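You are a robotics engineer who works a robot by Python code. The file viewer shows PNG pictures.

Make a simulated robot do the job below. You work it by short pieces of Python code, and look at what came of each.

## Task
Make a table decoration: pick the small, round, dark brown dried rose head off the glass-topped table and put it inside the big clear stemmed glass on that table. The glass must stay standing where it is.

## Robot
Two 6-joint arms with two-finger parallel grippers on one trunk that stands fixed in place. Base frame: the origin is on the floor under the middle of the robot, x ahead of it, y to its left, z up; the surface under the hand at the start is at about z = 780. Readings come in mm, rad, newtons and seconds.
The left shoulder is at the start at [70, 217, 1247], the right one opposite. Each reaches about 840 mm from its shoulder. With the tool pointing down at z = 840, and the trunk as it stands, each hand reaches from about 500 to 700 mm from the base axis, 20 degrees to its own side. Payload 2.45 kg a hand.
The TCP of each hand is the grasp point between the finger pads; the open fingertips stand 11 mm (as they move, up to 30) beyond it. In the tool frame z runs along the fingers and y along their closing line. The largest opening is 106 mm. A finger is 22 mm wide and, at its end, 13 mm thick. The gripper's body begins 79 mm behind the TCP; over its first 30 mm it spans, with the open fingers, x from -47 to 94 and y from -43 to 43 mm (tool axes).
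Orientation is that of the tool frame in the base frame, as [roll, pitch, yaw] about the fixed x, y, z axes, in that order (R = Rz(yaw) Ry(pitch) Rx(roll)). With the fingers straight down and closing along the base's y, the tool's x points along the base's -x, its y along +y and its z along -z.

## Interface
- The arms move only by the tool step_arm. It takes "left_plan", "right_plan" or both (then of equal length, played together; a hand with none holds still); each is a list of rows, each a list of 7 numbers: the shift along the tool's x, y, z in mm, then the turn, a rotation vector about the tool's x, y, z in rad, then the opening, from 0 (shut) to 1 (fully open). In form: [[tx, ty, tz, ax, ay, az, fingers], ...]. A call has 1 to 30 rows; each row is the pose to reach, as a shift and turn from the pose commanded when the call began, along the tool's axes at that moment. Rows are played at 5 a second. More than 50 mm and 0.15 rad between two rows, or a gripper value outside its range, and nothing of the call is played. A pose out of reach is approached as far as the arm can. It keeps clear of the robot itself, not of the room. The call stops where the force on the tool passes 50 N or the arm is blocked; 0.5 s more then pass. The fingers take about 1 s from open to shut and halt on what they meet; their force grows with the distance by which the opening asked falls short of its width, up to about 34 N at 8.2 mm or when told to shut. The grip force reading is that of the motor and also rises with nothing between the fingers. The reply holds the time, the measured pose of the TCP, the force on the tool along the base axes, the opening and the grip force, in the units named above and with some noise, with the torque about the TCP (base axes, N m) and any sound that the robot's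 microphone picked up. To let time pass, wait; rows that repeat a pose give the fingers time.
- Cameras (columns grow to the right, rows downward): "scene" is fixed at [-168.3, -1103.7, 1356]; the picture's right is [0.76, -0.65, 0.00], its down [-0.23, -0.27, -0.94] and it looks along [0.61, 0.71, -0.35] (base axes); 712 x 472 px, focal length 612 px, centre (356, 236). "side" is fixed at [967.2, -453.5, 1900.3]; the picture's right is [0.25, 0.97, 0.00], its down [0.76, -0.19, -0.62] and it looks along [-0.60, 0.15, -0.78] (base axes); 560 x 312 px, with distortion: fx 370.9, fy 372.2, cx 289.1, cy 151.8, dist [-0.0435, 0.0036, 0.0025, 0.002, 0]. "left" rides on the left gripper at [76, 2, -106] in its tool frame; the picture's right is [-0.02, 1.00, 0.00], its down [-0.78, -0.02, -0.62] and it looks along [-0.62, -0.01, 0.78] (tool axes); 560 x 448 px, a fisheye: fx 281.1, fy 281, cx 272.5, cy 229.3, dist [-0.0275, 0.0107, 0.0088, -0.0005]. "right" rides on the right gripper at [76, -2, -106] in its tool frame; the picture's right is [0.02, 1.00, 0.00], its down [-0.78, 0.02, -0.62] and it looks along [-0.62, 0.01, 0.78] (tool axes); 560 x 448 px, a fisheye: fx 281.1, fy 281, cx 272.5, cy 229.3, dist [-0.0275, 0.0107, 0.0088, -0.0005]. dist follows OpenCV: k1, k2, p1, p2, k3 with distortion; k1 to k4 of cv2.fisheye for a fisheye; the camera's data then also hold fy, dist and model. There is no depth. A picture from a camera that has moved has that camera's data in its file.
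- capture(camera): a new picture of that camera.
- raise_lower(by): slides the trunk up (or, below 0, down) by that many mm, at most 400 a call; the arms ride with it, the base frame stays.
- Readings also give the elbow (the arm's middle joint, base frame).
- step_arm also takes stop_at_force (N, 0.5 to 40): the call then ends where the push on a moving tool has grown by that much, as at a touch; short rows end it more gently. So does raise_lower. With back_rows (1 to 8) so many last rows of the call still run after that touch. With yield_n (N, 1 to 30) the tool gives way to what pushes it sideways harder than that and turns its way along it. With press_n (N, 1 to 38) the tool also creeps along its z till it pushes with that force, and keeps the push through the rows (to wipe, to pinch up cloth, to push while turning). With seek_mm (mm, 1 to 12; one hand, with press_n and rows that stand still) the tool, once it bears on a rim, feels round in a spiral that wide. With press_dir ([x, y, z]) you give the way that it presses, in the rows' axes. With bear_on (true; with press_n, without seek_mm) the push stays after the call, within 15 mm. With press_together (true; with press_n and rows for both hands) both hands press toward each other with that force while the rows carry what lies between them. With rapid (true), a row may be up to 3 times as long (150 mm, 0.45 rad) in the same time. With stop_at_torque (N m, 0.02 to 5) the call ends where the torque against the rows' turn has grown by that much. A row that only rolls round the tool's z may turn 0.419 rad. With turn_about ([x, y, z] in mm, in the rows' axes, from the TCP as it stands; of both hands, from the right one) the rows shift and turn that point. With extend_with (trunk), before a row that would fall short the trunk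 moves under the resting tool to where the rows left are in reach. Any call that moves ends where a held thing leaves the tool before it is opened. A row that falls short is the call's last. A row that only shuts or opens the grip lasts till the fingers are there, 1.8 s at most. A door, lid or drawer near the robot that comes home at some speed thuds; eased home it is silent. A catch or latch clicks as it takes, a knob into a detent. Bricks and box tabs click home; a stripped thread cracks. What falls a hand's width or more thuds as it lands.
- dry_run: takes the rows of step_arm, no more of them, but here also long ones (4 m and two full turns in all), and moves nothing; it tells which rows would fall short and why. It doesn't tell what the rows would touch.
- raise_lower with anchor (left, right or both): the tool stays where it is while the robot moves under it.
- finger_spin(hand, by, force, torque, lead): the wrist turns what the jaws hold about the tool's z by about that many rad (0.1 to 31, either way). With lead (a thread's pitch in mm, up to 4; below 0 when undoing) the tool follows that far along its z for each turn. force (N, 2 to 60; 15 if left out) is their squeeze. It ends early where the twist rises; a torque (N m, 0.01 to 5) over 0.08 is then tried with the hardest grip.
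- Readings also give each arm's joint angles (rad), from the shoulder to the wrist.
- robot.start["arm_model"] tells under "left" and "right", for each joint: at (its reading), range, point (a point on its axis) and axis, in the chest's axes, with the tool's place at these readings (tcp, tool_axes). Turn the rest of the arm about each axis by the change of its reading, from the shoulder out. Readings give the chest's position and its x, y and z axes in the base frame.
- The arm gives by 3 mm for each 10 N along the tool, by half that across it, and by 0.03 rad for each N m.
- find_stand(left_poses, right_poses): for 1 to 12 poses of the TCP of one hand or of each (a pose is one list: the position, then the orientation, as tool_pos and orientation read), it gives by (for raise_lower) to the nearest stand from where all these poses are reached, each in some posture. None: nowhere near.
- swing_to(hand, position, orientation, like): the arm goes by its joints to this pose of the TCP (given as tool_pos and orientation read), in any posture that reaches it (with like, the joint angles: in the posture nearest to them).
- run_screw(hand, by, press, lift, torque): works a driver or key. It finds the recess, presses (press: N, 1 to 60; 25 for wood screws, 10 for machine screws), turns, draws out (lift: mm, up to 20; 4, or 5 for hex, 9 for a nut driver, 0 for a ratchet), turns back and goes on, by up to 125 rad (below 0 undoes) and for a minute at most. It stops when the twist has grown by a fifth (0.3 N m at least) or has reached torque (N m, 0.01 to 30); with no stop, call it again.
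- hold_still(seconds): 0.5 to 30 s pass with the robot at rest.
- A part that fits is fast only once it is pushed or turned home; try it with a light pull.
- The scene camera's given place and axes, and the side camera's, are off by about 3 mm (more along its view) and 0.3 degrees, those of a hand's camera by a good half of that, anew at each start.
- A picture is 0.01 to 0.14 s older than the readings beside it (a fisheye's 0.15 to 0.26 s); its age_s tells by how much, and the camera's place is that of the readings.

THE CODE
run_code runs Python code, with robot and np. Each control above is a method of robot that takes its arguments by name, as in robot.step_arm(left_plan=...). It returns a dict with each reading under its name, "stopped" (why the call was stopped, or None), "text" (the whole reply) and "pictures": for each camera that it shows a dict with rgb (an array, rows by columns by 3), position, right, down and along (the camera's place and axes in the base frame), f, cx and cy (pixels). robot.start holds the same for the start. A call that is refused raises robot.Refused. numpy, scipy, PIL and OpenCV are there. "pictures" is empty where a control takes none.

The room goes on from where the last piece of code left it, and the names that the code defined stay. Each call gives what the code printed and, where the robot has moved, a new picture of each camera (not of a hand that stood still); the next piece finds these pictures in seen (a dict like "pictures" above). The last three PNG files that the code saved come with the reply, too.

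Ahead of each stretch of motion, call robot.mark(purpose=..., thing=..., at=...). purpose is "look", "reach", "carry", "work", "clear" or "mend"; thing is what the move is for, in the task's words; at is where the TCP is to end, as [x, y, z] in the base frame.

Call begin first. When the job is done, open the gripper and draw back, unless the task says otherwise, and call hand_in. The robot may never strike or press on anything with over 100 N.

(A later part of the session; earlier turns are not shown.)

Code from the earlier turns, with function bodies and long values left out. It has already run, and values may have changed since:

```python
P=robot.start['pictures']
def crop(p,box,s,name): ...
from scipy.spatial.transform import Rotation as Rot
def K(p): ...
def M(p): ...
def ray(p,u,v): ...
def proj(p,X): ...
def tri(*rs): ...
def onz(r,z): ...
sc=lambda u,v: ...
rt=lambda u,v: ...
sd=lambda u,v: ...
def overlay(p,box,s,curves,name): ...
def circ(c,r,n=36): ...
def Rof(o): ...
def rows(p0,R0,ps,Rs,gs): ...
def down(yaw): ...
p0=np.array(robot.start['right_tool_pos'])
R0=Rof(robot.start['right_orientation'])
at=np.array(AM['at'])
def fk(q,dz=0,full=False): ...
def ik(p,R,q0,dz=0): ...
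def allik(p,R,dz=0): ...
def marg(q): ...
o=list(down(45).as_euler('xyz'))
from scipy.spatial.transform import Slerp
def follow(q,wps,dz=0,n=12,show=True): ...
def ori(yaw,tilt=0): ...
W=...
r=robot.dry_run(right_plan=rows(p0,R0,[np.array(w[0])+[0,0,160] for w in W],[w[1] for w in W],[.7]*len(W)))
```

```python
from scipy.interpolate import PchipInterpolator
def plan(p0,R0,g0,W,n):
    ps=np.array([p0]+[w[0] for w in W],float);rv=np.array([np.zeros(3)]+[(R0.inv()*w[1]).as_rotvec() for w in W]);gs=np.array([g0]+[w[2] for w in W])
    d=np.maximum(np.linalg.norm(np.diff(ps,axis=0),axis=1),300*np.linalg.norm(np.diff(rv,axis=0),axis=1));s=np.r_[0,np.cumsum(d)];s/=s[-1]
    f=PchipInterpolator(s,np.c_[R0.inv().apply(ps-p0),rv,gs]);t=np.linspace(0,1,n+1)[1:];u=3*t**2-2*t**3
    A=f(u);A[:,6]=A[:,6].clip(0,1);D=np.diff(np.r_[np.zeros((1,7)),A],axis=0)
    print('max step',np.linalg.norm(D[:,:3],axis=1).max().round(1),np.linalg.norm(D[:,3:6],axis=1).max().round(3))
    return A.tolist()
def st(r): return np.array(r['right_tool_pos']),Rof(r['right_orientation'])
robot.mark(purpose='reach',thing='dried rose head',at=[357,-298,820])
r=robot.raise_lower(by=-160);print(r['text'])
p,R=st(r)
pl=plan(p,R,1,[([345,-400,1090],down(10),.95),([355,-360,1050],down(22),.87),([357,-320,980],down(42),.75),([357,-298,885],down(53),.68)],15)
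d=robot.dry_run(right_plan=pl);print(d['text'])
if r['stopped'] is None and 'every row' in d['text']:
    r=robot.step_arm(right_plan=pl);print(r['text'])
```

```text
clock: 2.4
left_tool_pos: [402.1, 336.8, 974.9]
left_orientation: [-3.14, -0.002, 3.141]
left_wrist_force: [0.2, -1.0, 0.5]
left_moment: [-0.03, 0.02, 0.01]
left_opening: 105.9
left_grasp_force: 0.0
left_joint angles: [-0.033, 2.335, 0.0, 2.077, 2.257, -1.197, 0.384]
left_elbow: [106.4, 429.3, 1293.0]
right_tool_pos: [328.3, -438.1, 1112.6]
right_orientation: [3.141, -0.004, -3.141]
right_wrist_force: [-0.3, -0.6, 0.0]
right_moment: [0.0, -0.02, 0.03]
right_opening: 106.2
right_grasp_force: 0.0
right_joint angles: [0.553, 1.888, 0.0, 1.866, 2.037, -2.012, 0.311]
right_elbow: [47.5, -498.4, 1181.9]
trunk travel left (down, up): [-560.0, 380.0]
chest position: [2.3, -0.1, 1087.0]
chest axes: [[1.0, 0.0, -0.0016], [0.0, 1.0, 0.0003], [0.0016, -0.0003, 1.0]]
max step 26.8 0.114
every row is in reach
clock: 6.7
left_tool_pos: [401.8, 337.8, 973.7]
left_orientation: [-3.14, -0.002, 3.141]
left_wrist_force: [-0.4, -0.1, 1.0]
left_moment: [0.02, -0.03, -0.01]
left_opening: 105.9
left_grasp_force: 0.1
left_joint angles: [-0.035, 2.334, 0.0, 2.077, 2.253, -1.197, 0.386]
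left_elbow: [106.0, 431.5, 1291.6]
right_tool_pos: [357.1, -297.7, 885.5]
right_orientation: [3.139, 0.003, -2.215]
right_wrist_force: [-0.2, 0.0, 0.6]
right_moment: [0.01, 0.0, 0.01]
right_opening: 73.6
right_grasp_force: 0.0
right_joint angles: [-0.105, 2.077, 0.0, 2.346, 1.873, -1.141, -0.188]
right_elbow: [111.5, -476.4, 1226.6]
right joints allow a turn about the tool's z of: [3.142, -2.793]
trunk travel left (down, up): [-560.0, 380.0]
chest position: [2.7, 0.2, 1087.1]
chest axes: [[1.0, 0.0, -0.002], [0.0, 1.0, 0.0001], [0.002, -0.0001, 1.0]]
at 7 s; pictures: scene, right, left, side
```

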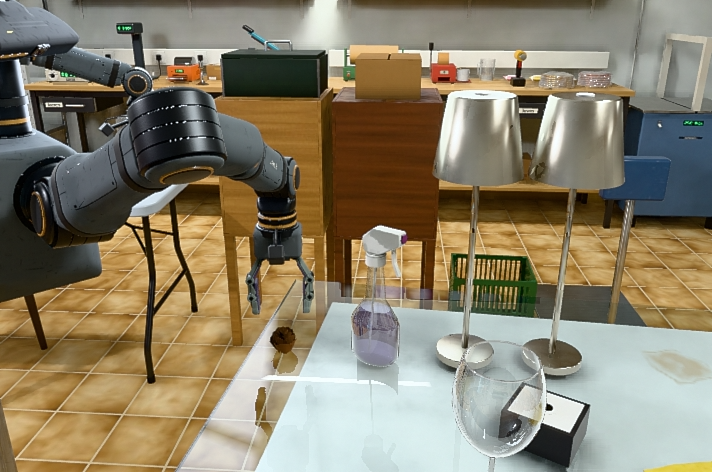

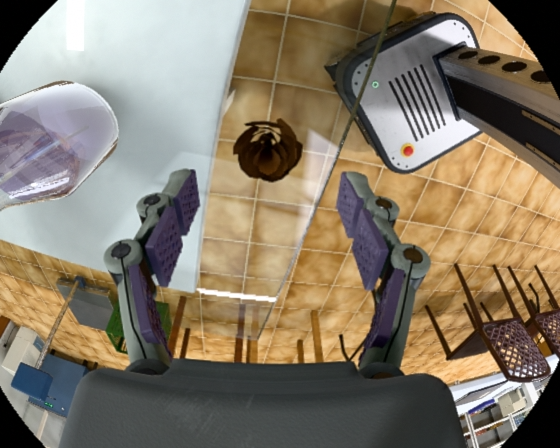

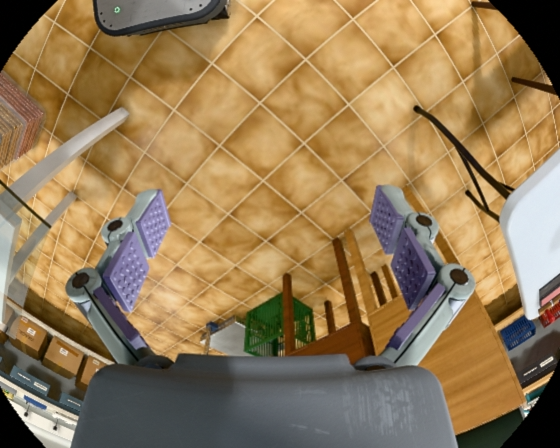

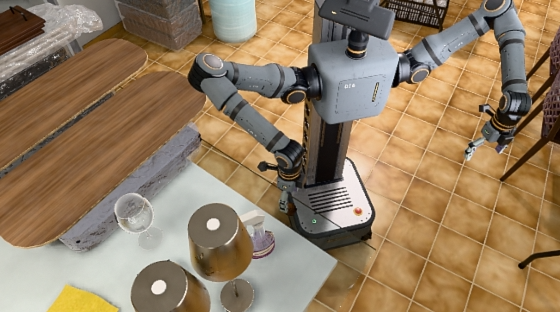

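```python
S1=dict(seen)
crop(S1['right'],(150,100,400,260),5,'a.png')
crop(S1['scene'],(235,250,335,430),6,'b.png')
p,R=st(r)
print(proj(S1['right'],[357,-298,803]))
print(tri(ray(S1['right'],268,150),sc(130,202),rt(961,228),sd(918,278)))
a=onz(ray(S1['right'],234,150),804);b=onz(ray(S1['right'],302,150),804);print(a,b,np.linalg.norm(a-b),R.inv().apply([a-p,b-p]))
```

```text
[[273.   148.76]]
(array([ 357.7, -298.7,  804.3]), [np.float64(2.6), np.float64(0.9), np.float64(2.2), np.float64(0.5)])
[ 379.7 -314.2  804. ] [ 340.4 -285.6  804. ] 48.605040890837635 [[ -0.14 -28.19  81.43]
 [  0.6   20.41  81.55]]
at 7 s; pictures: a.png, b.png
```

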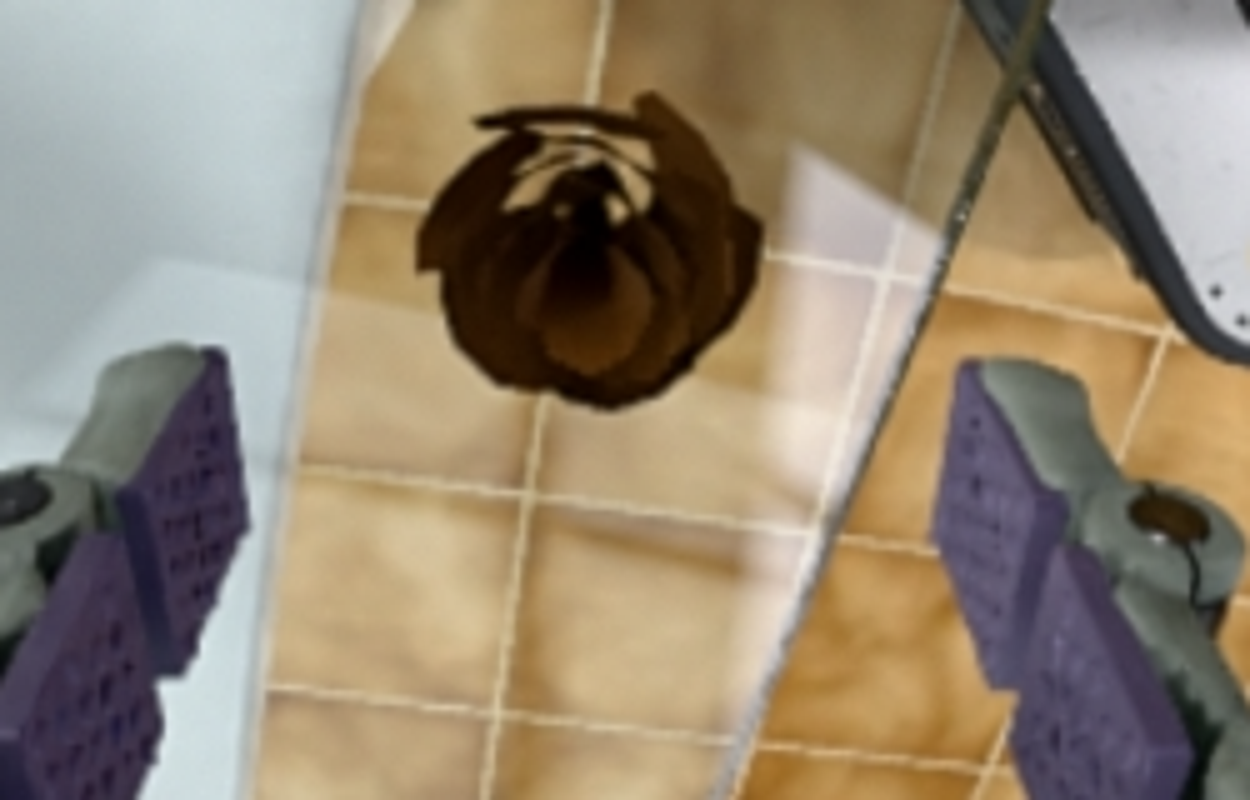

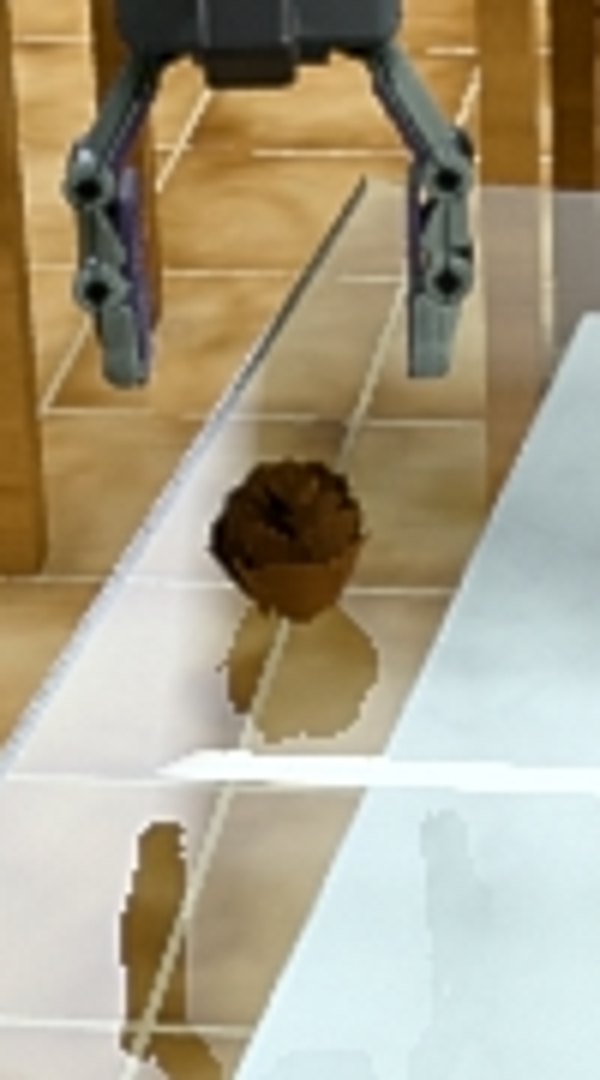

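```python
def toolray(rr,p,R): return R.inv().apply(rr[0]-p),R.inv().apply(rr[1])
def onx(rr,x): o,d=rr; return (o+d*(x-o[0])/d[0]).round(1)
h=lambda u,v: toolray(ray(S1['right'],150+(u+.5)/5-.5,100+(v+.5)/5-.5),p,R)
s2=lambda u,v: toolray(ray(S1['scene'],235+(u+.5)/6-.5,250+(v+.5)/6-.5),p,R)
print('cam',h(0,0)[0])
print('tips near',onx(h(226,350),11),onx(h(960,362),11),'far',onx(h(250,528),-11),onx(h(933,540),-11))
print('outer',onx(h(100,380),10),onx(h(1085,392),10),'knuckle',onx(h(1250,555),13),onx(h(1168,518),14))
print('scene tips',onx(s2(430,379),11),onx(s2(125,388),11),'refl',onx(s2(440,808),-11),onx(s2(160,821),-11))
print('knuckle scene',onx(s2(474,282),13),onx(s2(72,288),13),onx(s2(448,283),14),onx(s2(95,291),14))
print('rose edges',tri(h(418,255),s2(364,535)),tri(h(763,235),s2(210,540)))
print('rose ctr',tri(h(592,255),s2(288,540)))
```

```text
cam [  76.88   -1.68 -105.74]
tips near [ 11.  -42.7  27.6] [11.  36.4 27.4] far [-11.  -42.3  25.8] [-11.   36.2  25.5]
outer [ 10.  -56.2  23.3] [10. 50. 24.] knuckle [ 13.   55.4 -10.9] [14.  48.2 -7. ]
scene tips [ 11.  -43.1  24.7] [11.  44.  24.7] refl [-11.  -41.9 185.1] [-11.  44. 186.]
knuckle scene [ 13.  -56.5  -6.9] [13.  56.9 -8.5] [ 14.  -49.1  -7.3] [14.  50.4 -7.9]
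rose edges (array([  0.7, -25.4,  80.2]), [np.float64(3.3), np.float64(3.3)]) (array([ 4.1, 21.5, 79.4]), [np.float64(1.4), np.float64(1.4)])
rose ctr (array([-0.8, -1.8, 82.7]), [np.float64(2.1), np.float64(2.1)])
at 7 s; pictures: none, as the robot has not moved
```

```python
pc,Rc=np.array([357,-298,885.]),down(53)
robot.mark(purpose='reach',thing='dried rose head',at=[357,-298.5,820])
pl=plan(pc,Rc,.68,[([356.7,-298.6,820],down(53),.68)],6)
for g in (.58,.5,.44,.385,.385): pl.append(pl[-1][:6]+[g])
r=robot.step_arm(right_plan=pl);print(r['text'])
```

```text
max step 15.6 0.0
clock: 10.6
left_tool_pos: [401.8, 337.9, 973.6]
left_orientation: [-3.14, -0.002, 3.141]
left_wrist_force: [-1.3, 0.0, 0.7]
left_mean force: [-0.06, 0.07, -0.19]
left_moment: [0.03, -0.05, 0.01]
left_opening: 105.9
left_grasp_force: 0.1
left_joint angles: [-0.033, 2.334, 0.0, 2.077, 2.253, -1.197, 0.386]
left_elbow: [106.0, 431.7, 1292.4]
right_tool_pos: [355.9, -297.7, 820.8]
right_orientation: [-3.138, 0.001, -2.217]
right_wrist_force: [0.0, 0.3, 0.0]
right_mean force: [-0.07, 0.05, -0.07]
right_moment: [-0.01, 0.02, -0.01]
right_opening: 49.4
right_grasp_force: 30.3
right_joint angles: [-0.349, 2.14, 0.0, 2.337, 1.723, -0.929, -0.105]
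right_elbow: [152.7, -468.9, 1228.3]
right joints allow a turn about the tool's z of: [3.142, -2.793]
trunk travel left (down, up): [-560.0, 380.0]
chest position: [2.7, 1.0, 1086.7]
chest axes: [[1.0, 0.0, -0.0021], [0.0, 1.0, 0.0], [0.0021, 0.0, 1.0]]
at 11 s; pictures: scene, right, side
```

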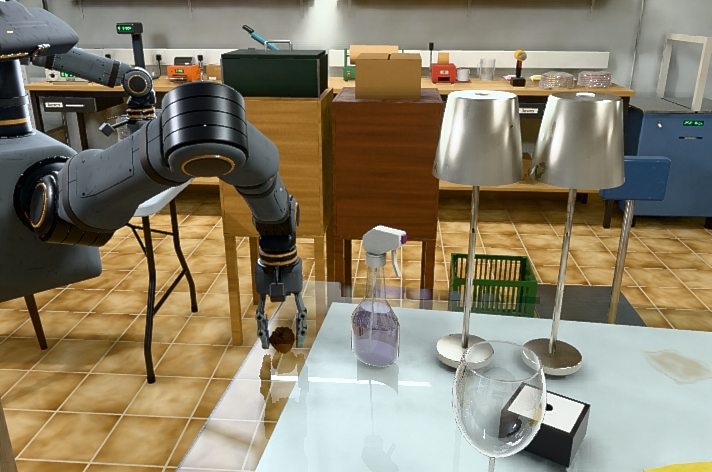

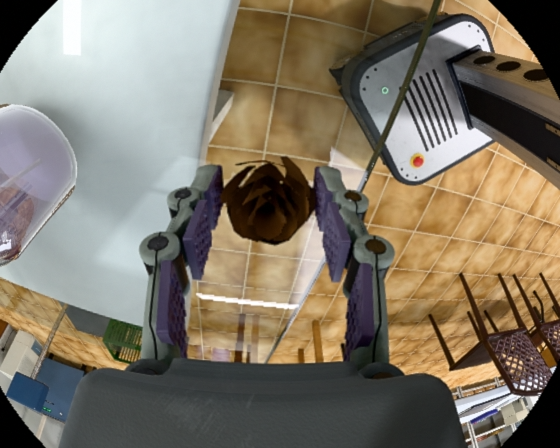

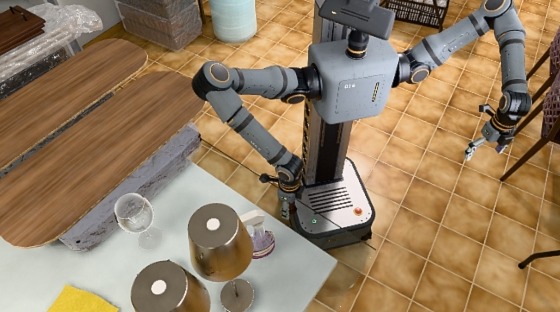

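```python
S2=dict(seen);p,R=st(r)
crop(S2['right'],(160,135,380,275),5,'a.png')
crop(S2['scene'],(245,285,325,395),8,'b.png')
pc,Rc=np.array([356.7,-298.6,820]),down(53)
for yaw,tl in ((60,6),(65,8),(65,10),(65,12),(80,8),(90,8)):
    W=[([357,-298,900],down(53)),([362,-325,1010],down(53)),([368,-420,1085],ori(55,2)),([365,-520,1090],ori(58,4)),([358,-640,1080],ori(62,tl*.7)),([342,-758,1058],ori(yaw,tl)),([341,-760,1022],ori(yaw,tl))]
    print(yaw,tl,robot.dry_run(right_plan=rows(pc,Rc,[w[0] for w in W],[w[1] for w in W],[.42]*len(W)))['text'])
    print(follow(np.array(r['right_joint angles']),W[:-1],-160,show=False))
```

```text
60 6 every row is in reach
(array([-0.79,  2.14,  0.  ,  0.21,  2.39, -1.74, -2.07]), np.float64(0.10051465018144157))
65 8 every row is in reach
(array([-0.54,  2.11,  0.  ,  0.47,  2.17, -1.67, -2.04]), np.float64(0.10263858571770368))
65 10 every row is in reach
(array([-0.46,  2.09,  0.  ,  0.56,  2.08, -1.64, -1.99]), np.float64(0.10471547763477118))
65 12 every row is in reach
(array([-0.4 ,  2.08,  0.  ,  0.63,  2.  , -1.63, -1.94]), np.float64(0.10674673133136503))
80 8 every row is in reach
(array([-0.41,  2.07,  0.  ,  0.58,  2.08, -1.64, -2.25]), np.float64(0.10263858571770368))
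90 8 every row is in reach
(array([-0.35,  2.05,  0.  ,  0.62,  2.04, -1.62, -2.4 ]), np.float64(0.10263858571770368))
at 11 s; pictures: scene, side, a.png, b.png
```

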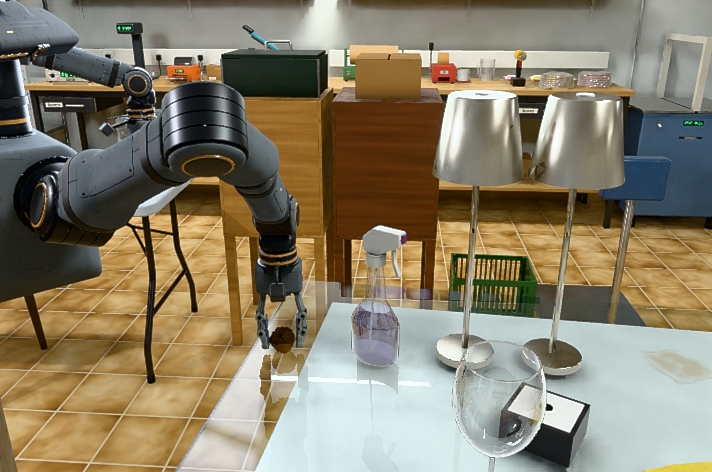

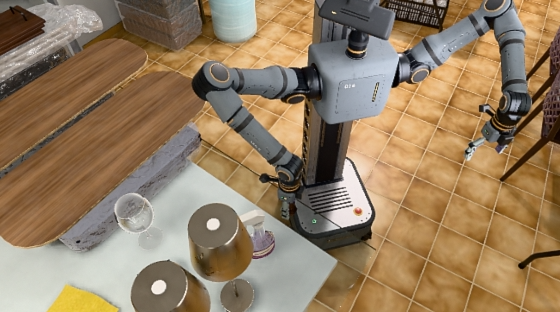

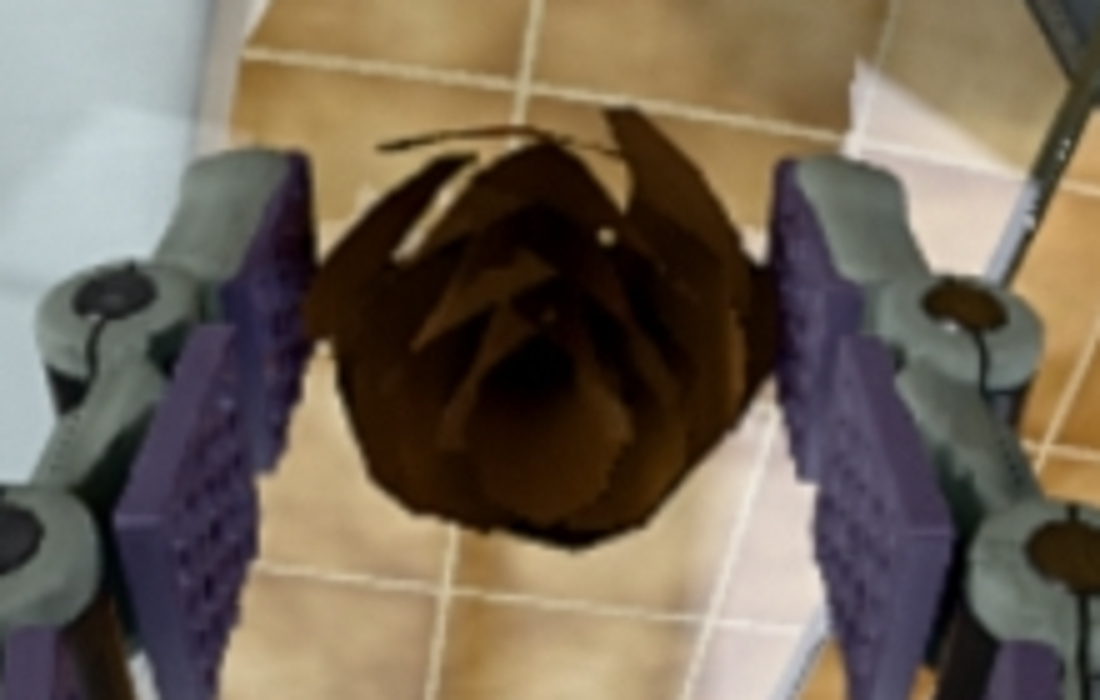

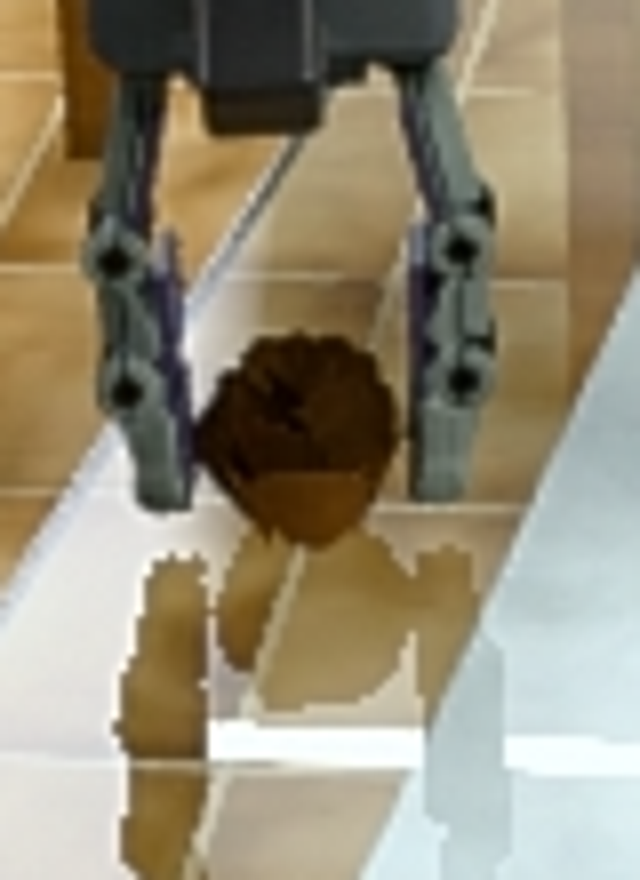

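```python
g=.385
robot.mark(purpose='carry',thing='dried rose head',at=[341,-761,1023])
W=[([357,-298,900],down(53),g),([362,-325,1010],down(53),g),([368,-420,1085],ori(55,2),g),([365,-520,1090],ori(58,4),g),([358,-640,1082],ori(62,7),g),([341,-761,1052],ori(65,10),g)]
pl=plan(pc,Rc,g,W,28)
d=robot.dry_run(right_plan=pl);print(d['text'])
if 'every row' in d['text']:
    r=robot.step_arm(right_plan=pl);print(r['text']);pc,Rc=np.array(W[-1][0],float),W[-1][1]
```

```text
max step 38.0 0.025
every row is in reach
clock: 17.3
left_tool_pos: [401.1, 335.5, 974.3]
left_orientation: [3.141, -0.002, 3.141]
left_wrist_force: [0.7, 0.3, 0.8]
left_moment: [0.04, -0.03, -0.02]
left_opening: 105.9
left_grasp_force: 0.1
left_joint angles: [-0.033, 2.334, 0.0, 2.077, 2.253, -1.197, 0.386]
left_elbow: [107.5, 430.5, 1291.1]
right_tool_pos: [340.2, -760.6, 1051.0]
right_orientation: [-3.14, -0.176, -2.006]
right_wrist_force: [-0.2, -1.8, -0.2]
right_moment: [0.0, 0.01, 0.0]
right_opening: 49.4
right_grasp_force: 30.8
right_joint angles: [-0.393, 2.068, 0.0, 0.621, 2.018, -1.637, -1.958]
right_elbow: [151.9, -478.4, 1206.8]
right joints allow a turn about the tool's z of: [4.887, -1.047]
trunk travel left (down, up): [-560.0, 380.0]
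chest position: [2.9, -1.4, 1086.7]
chest axes: [[1.0, 0.0, -0.002], [0.0, 1.0, 0.001], [0.002, -0.001, 1.0]]
at 17 s; pictures: scene, right, side
```

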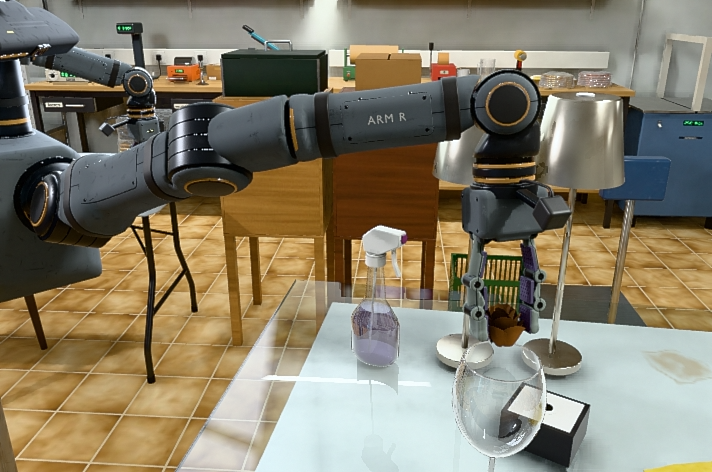

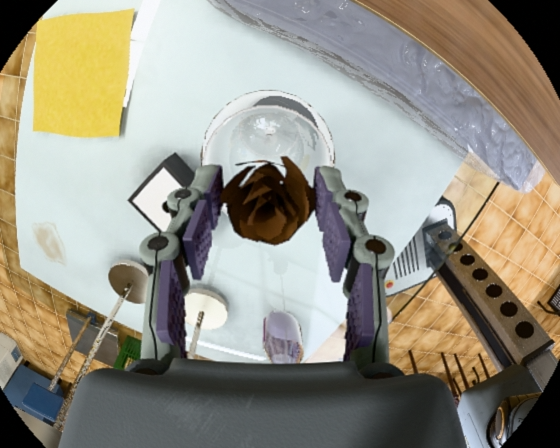

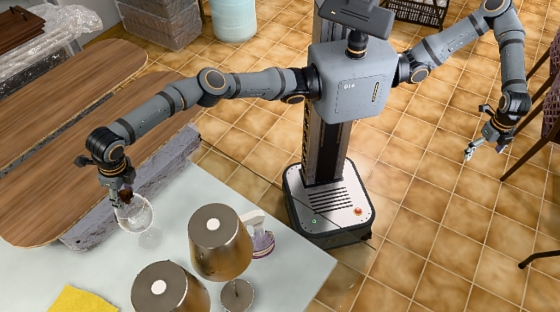

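```python
S3=dict(seen);p,R=st(r)
tips=p+R.apply([[x,y,29] for x in (-11,11) for y in (-37.7,-24.7,24.7,37.7)])
print(tips)
rim=circ([339.7,-763.6,988],42)
overlay(S3['right'],(170,70,370,260),5,[rim,tips],'a.png')
overlay(S3['scene'],(440,270,570,400),7,[rim,tips],'b.png')
overlay(S3['side'],(90,165,170,245),10,[rim,tips],'c.png')
```

```text
[[ 376.86 -771.29 1020.58]
 [ 365.07 -765.81 1020.56]
 [ 320.27 -745.   1020.48]
 [ 308.48 -739.52 1020.46]
 [ 367.73 -790.93 1024.43]
 [ 355.94 -785.45 1024.41]
 [ 311.13 -764.64 1024.34]
 [ 299.35 -759.16 1024.31]]
at 17 s; pictures: a.png, b.png, c.png
```

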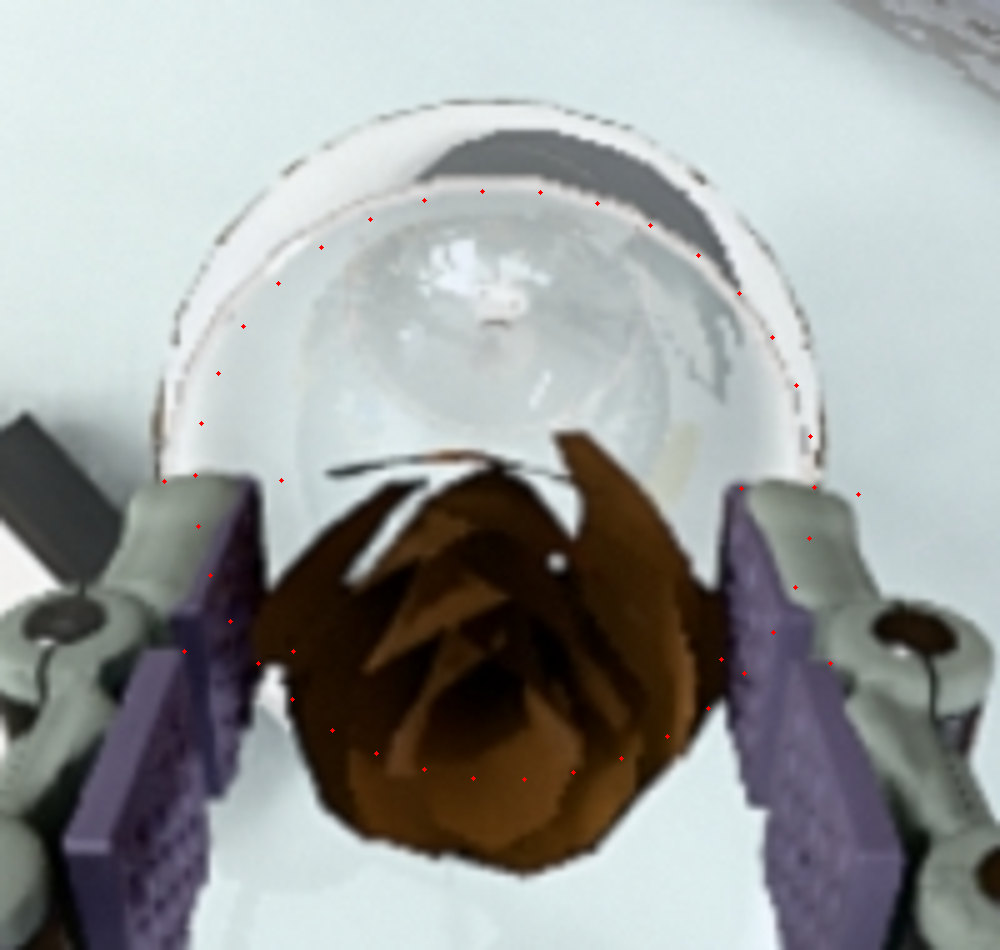

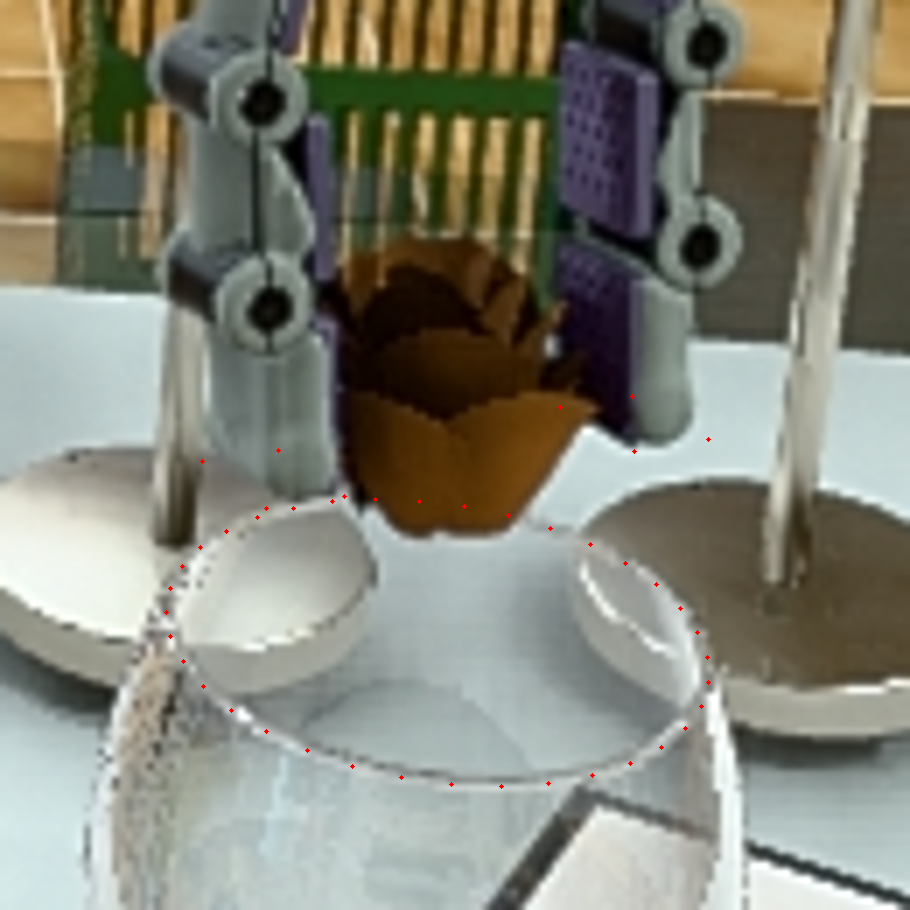

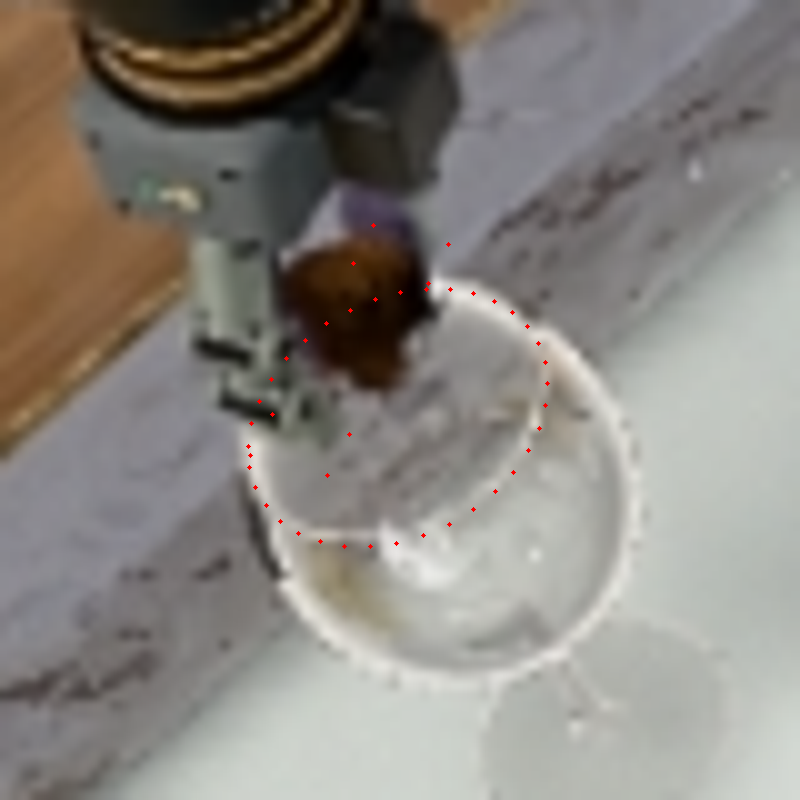

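```python
robot.mark(purpose='carry',thing='dried rose head',at=[341.5,-761.3,1022])
tgt=np.array([341.5,-761.3,1022.5])
pl=plan(pc,Rc,g,[(tgt,Rc,g)],6)
r=robot.step_arm(right_plan=pl,stop_at_force=4);print(r['text'])
if r['stopped'] is None:
    pc=tgt
    robot.mark(purpose='clear',thing='dried rose head',at=list(map(float,tgt)))
    r=robot.step_arm(right_plan=[[0,0,0,0,0,0,.47],[0,0,0,0,0,0,.56]]);print(r['text'])
```

```text
max step 7.1 0.0
clock: 19.2
left_tool_pos: [401.2, 335.5, 974.3]
left_orientation: [3.141, -0.002, 3.141]
left_wrist_force: [0.3, -0.7, -0.4]
left_moment: [0.0, -0.01, -0.01]
left_opening: 105.9
left_grasp_force: 0.0
left_joint angles: [-0.035, 2.334, 0.0, 2.077, 2.253, -1.197, 0.386]
left_elbow: [107.5, 430.5, 1291.1]
right_tool_pos: [340.6, -759.6, 1022.2]
right_orientation: [-3.14, -0.176, -2.007]
right_wrist_force: [0.5, -0.4, -0.2]
right_moment: [0.01, 0.02, -0.01]
right_opening: 49.4
right_grasp_force: 30.5
right_joint angles: [-0.312, 1.997, 0.0, 0.733, 1.922, -1.597, -1.892]
right_elbow: [134.1, -487.8, 1195.0]
right joints allow a turn about the tool's z of: [4.887, -1.047]
trunk travel left (down, up): [-560.0, 380.0]
chest position: [2.9, -1.5, 1086.7]
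chest axes: [[1.0, 0.0, -0.002], [0.0, 1.0, 0.0011], [0.002, -0.0011, 1.0]]
clock: 19.9
left_tool_pos: [401.2, 335.5, 974.3]
left_orientation: [3.141, -0.002, 3.141]
left_wrist_force: [0.2, 0.4, -0.2]
left_mean force: [-0.06, 0.05, 0.08]
left_moment: [-0.02, -0.03, -0.01]
left_opening: 105.9
left_grasp_force: 0.0
left_joint angles: [-0.033, 2.334, 0.0, 2.077, 2.253, -1.197, 0.386]
left_elbow: [107.5, 430.5, 1291.1]
right_tool_pos: [341.5, -759.6, 1023.1]
right_orientation: [3.141, -0.175, -2.006]
right_wrist_force: [-0.1, -0.1, 0.1]
right_mean force: [-0.25, 0.02, 0.21]
right_moment: [-0.03, -0.01, 0.02]
right_opening: 59.0
right_grasp_force: 0.0
right_joint angles: [-0.335, 2.005, 0.0, 0.716, 1.943, -1.595, -1.902]
right_elbow: [138.9, -485.1, 1195.8]
right joints allow a turn about the tool's z of: [4.887, -1.047]
trunk travel left (down, up): [-560.0, 380.0]
chest position: [2.9, -1.4, 1086.7]
chest axes: [[1.0, 0.0, -0.002], [0.0, 1.0, 0.001], [0.002, -0.001, 1.0]]
heard: thud
at 20 s; pictures: scene, right, side
```

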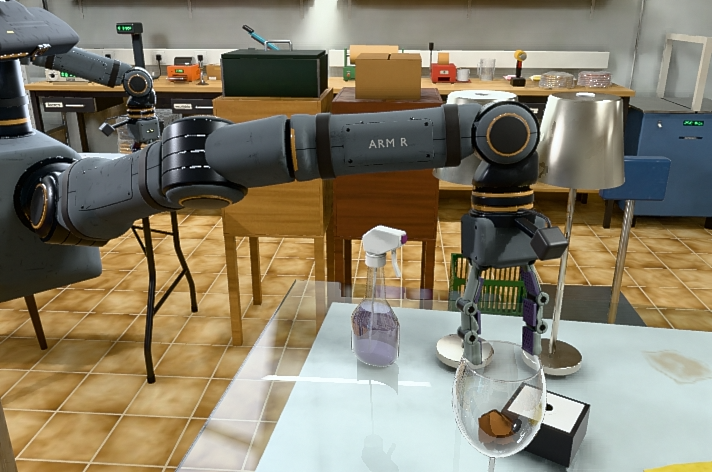

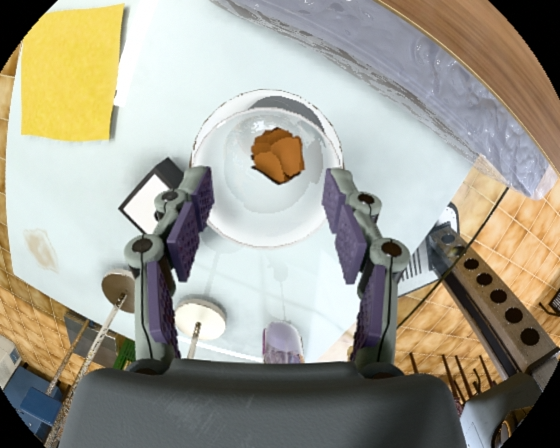

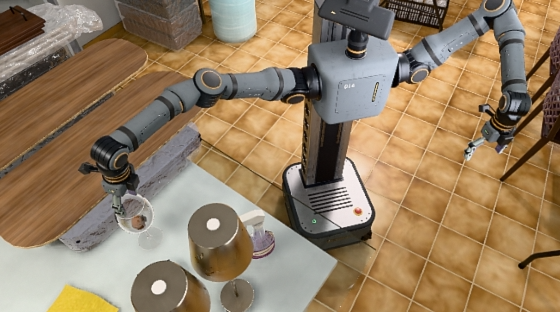

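```python
W=[([342,-752,1062],Rc,.65),([350,-670,1120],Rc,1.)]
pl=plan(pc,Rc,.56,W,8)
d=robot.dry_run(right_plan=pl);print(d['text'])
if 'every row' in d['text']:
    robot.mark(purpose='clear',thing='dried rose head',at=[350,-670,1120])
    r=robot.step_arm(right_plan=pl);print(r['text'])
c=robot.capture(camera='scene')['pictures']['scene']
overlay(c,(440,330,560,472),7,[rim],'a.png')
```

```text
max step 25.9 0.0
every row is in reach
clock: 22.1
left_tool_pos: [401.3, 335.8, 974.2]
left_orientation: [3.141, -0.002, 3.141]
left_wrist_force: [-0.6, 0.7, 0.7]
left_moment: [0.02, -0.01, -0.03]
left_opening: 105.9
left_grasp_force: 0.2
left_joint angles: [-0.035, 2.334, 0.0, 2.077, 2.253, -1.197, 0.386]
left_elbow: [107.5, 430.5, 1291.1]
right_tool_pos: [349.6, -668.0, 1121.0]
right_orientation: [-3.137, -0.173, -2.006]
right_wrist_force: [0.1, -0.2, -0.1]
right_moment: [-0.06, 0.01, 0.0]
right_opening: 106.0
right_grasp_force: 0.1
right_joint angles: [0.009, 2.105, 0.0, 1.049, 1.862, -1.82, -1.642]
right_elbow: [97.8, -472.7, 1240.3]
right joints allow a turn about the tool's z of: [4.538, -1.222]
trunk travel left (down, up): [-560.0, 380.0]
chest position: [3.0, -1.2, 1086.7]
chest axes: [[1.0, 0.0, -0.0021], [0.0, 1.0, 0.0008], [0.0021, -0.0008, 1.0]]
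at 22 s; pictures: scene, right, side, a.png
```

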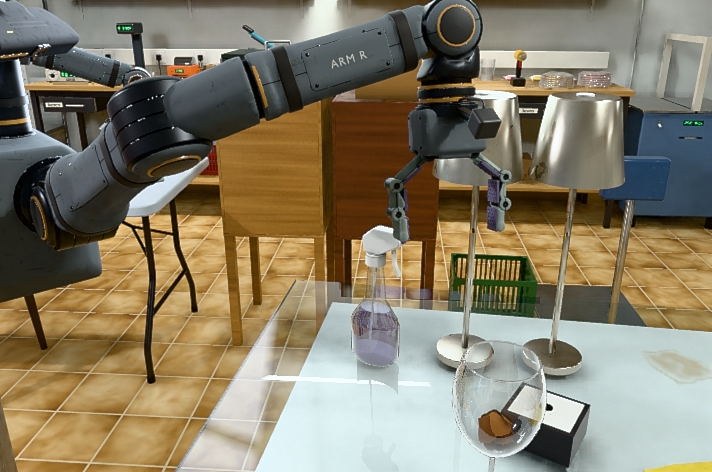

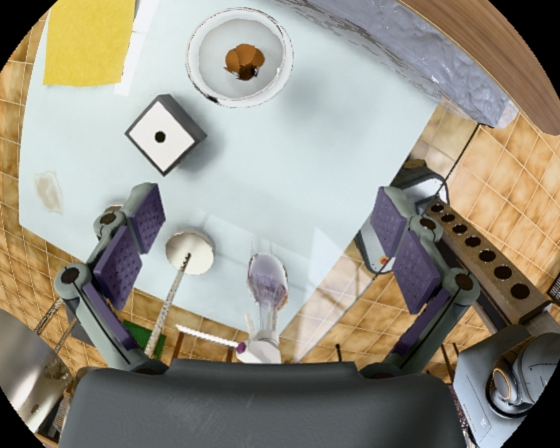

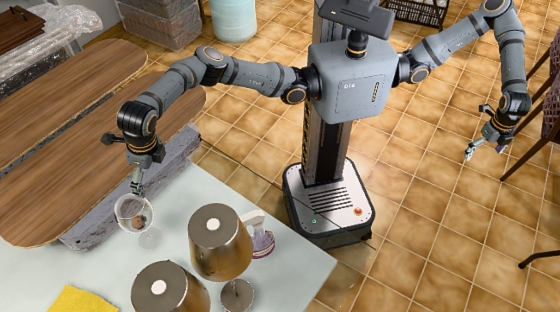

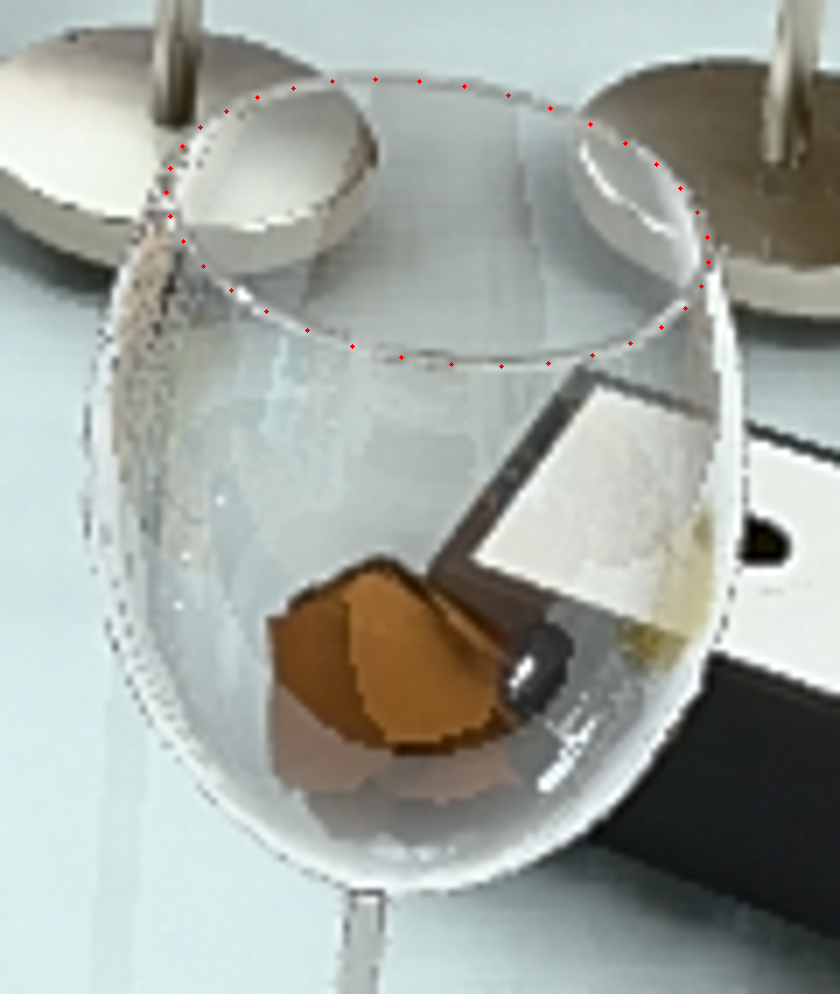

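Request:
hand_in()

```text
Handed in.
```

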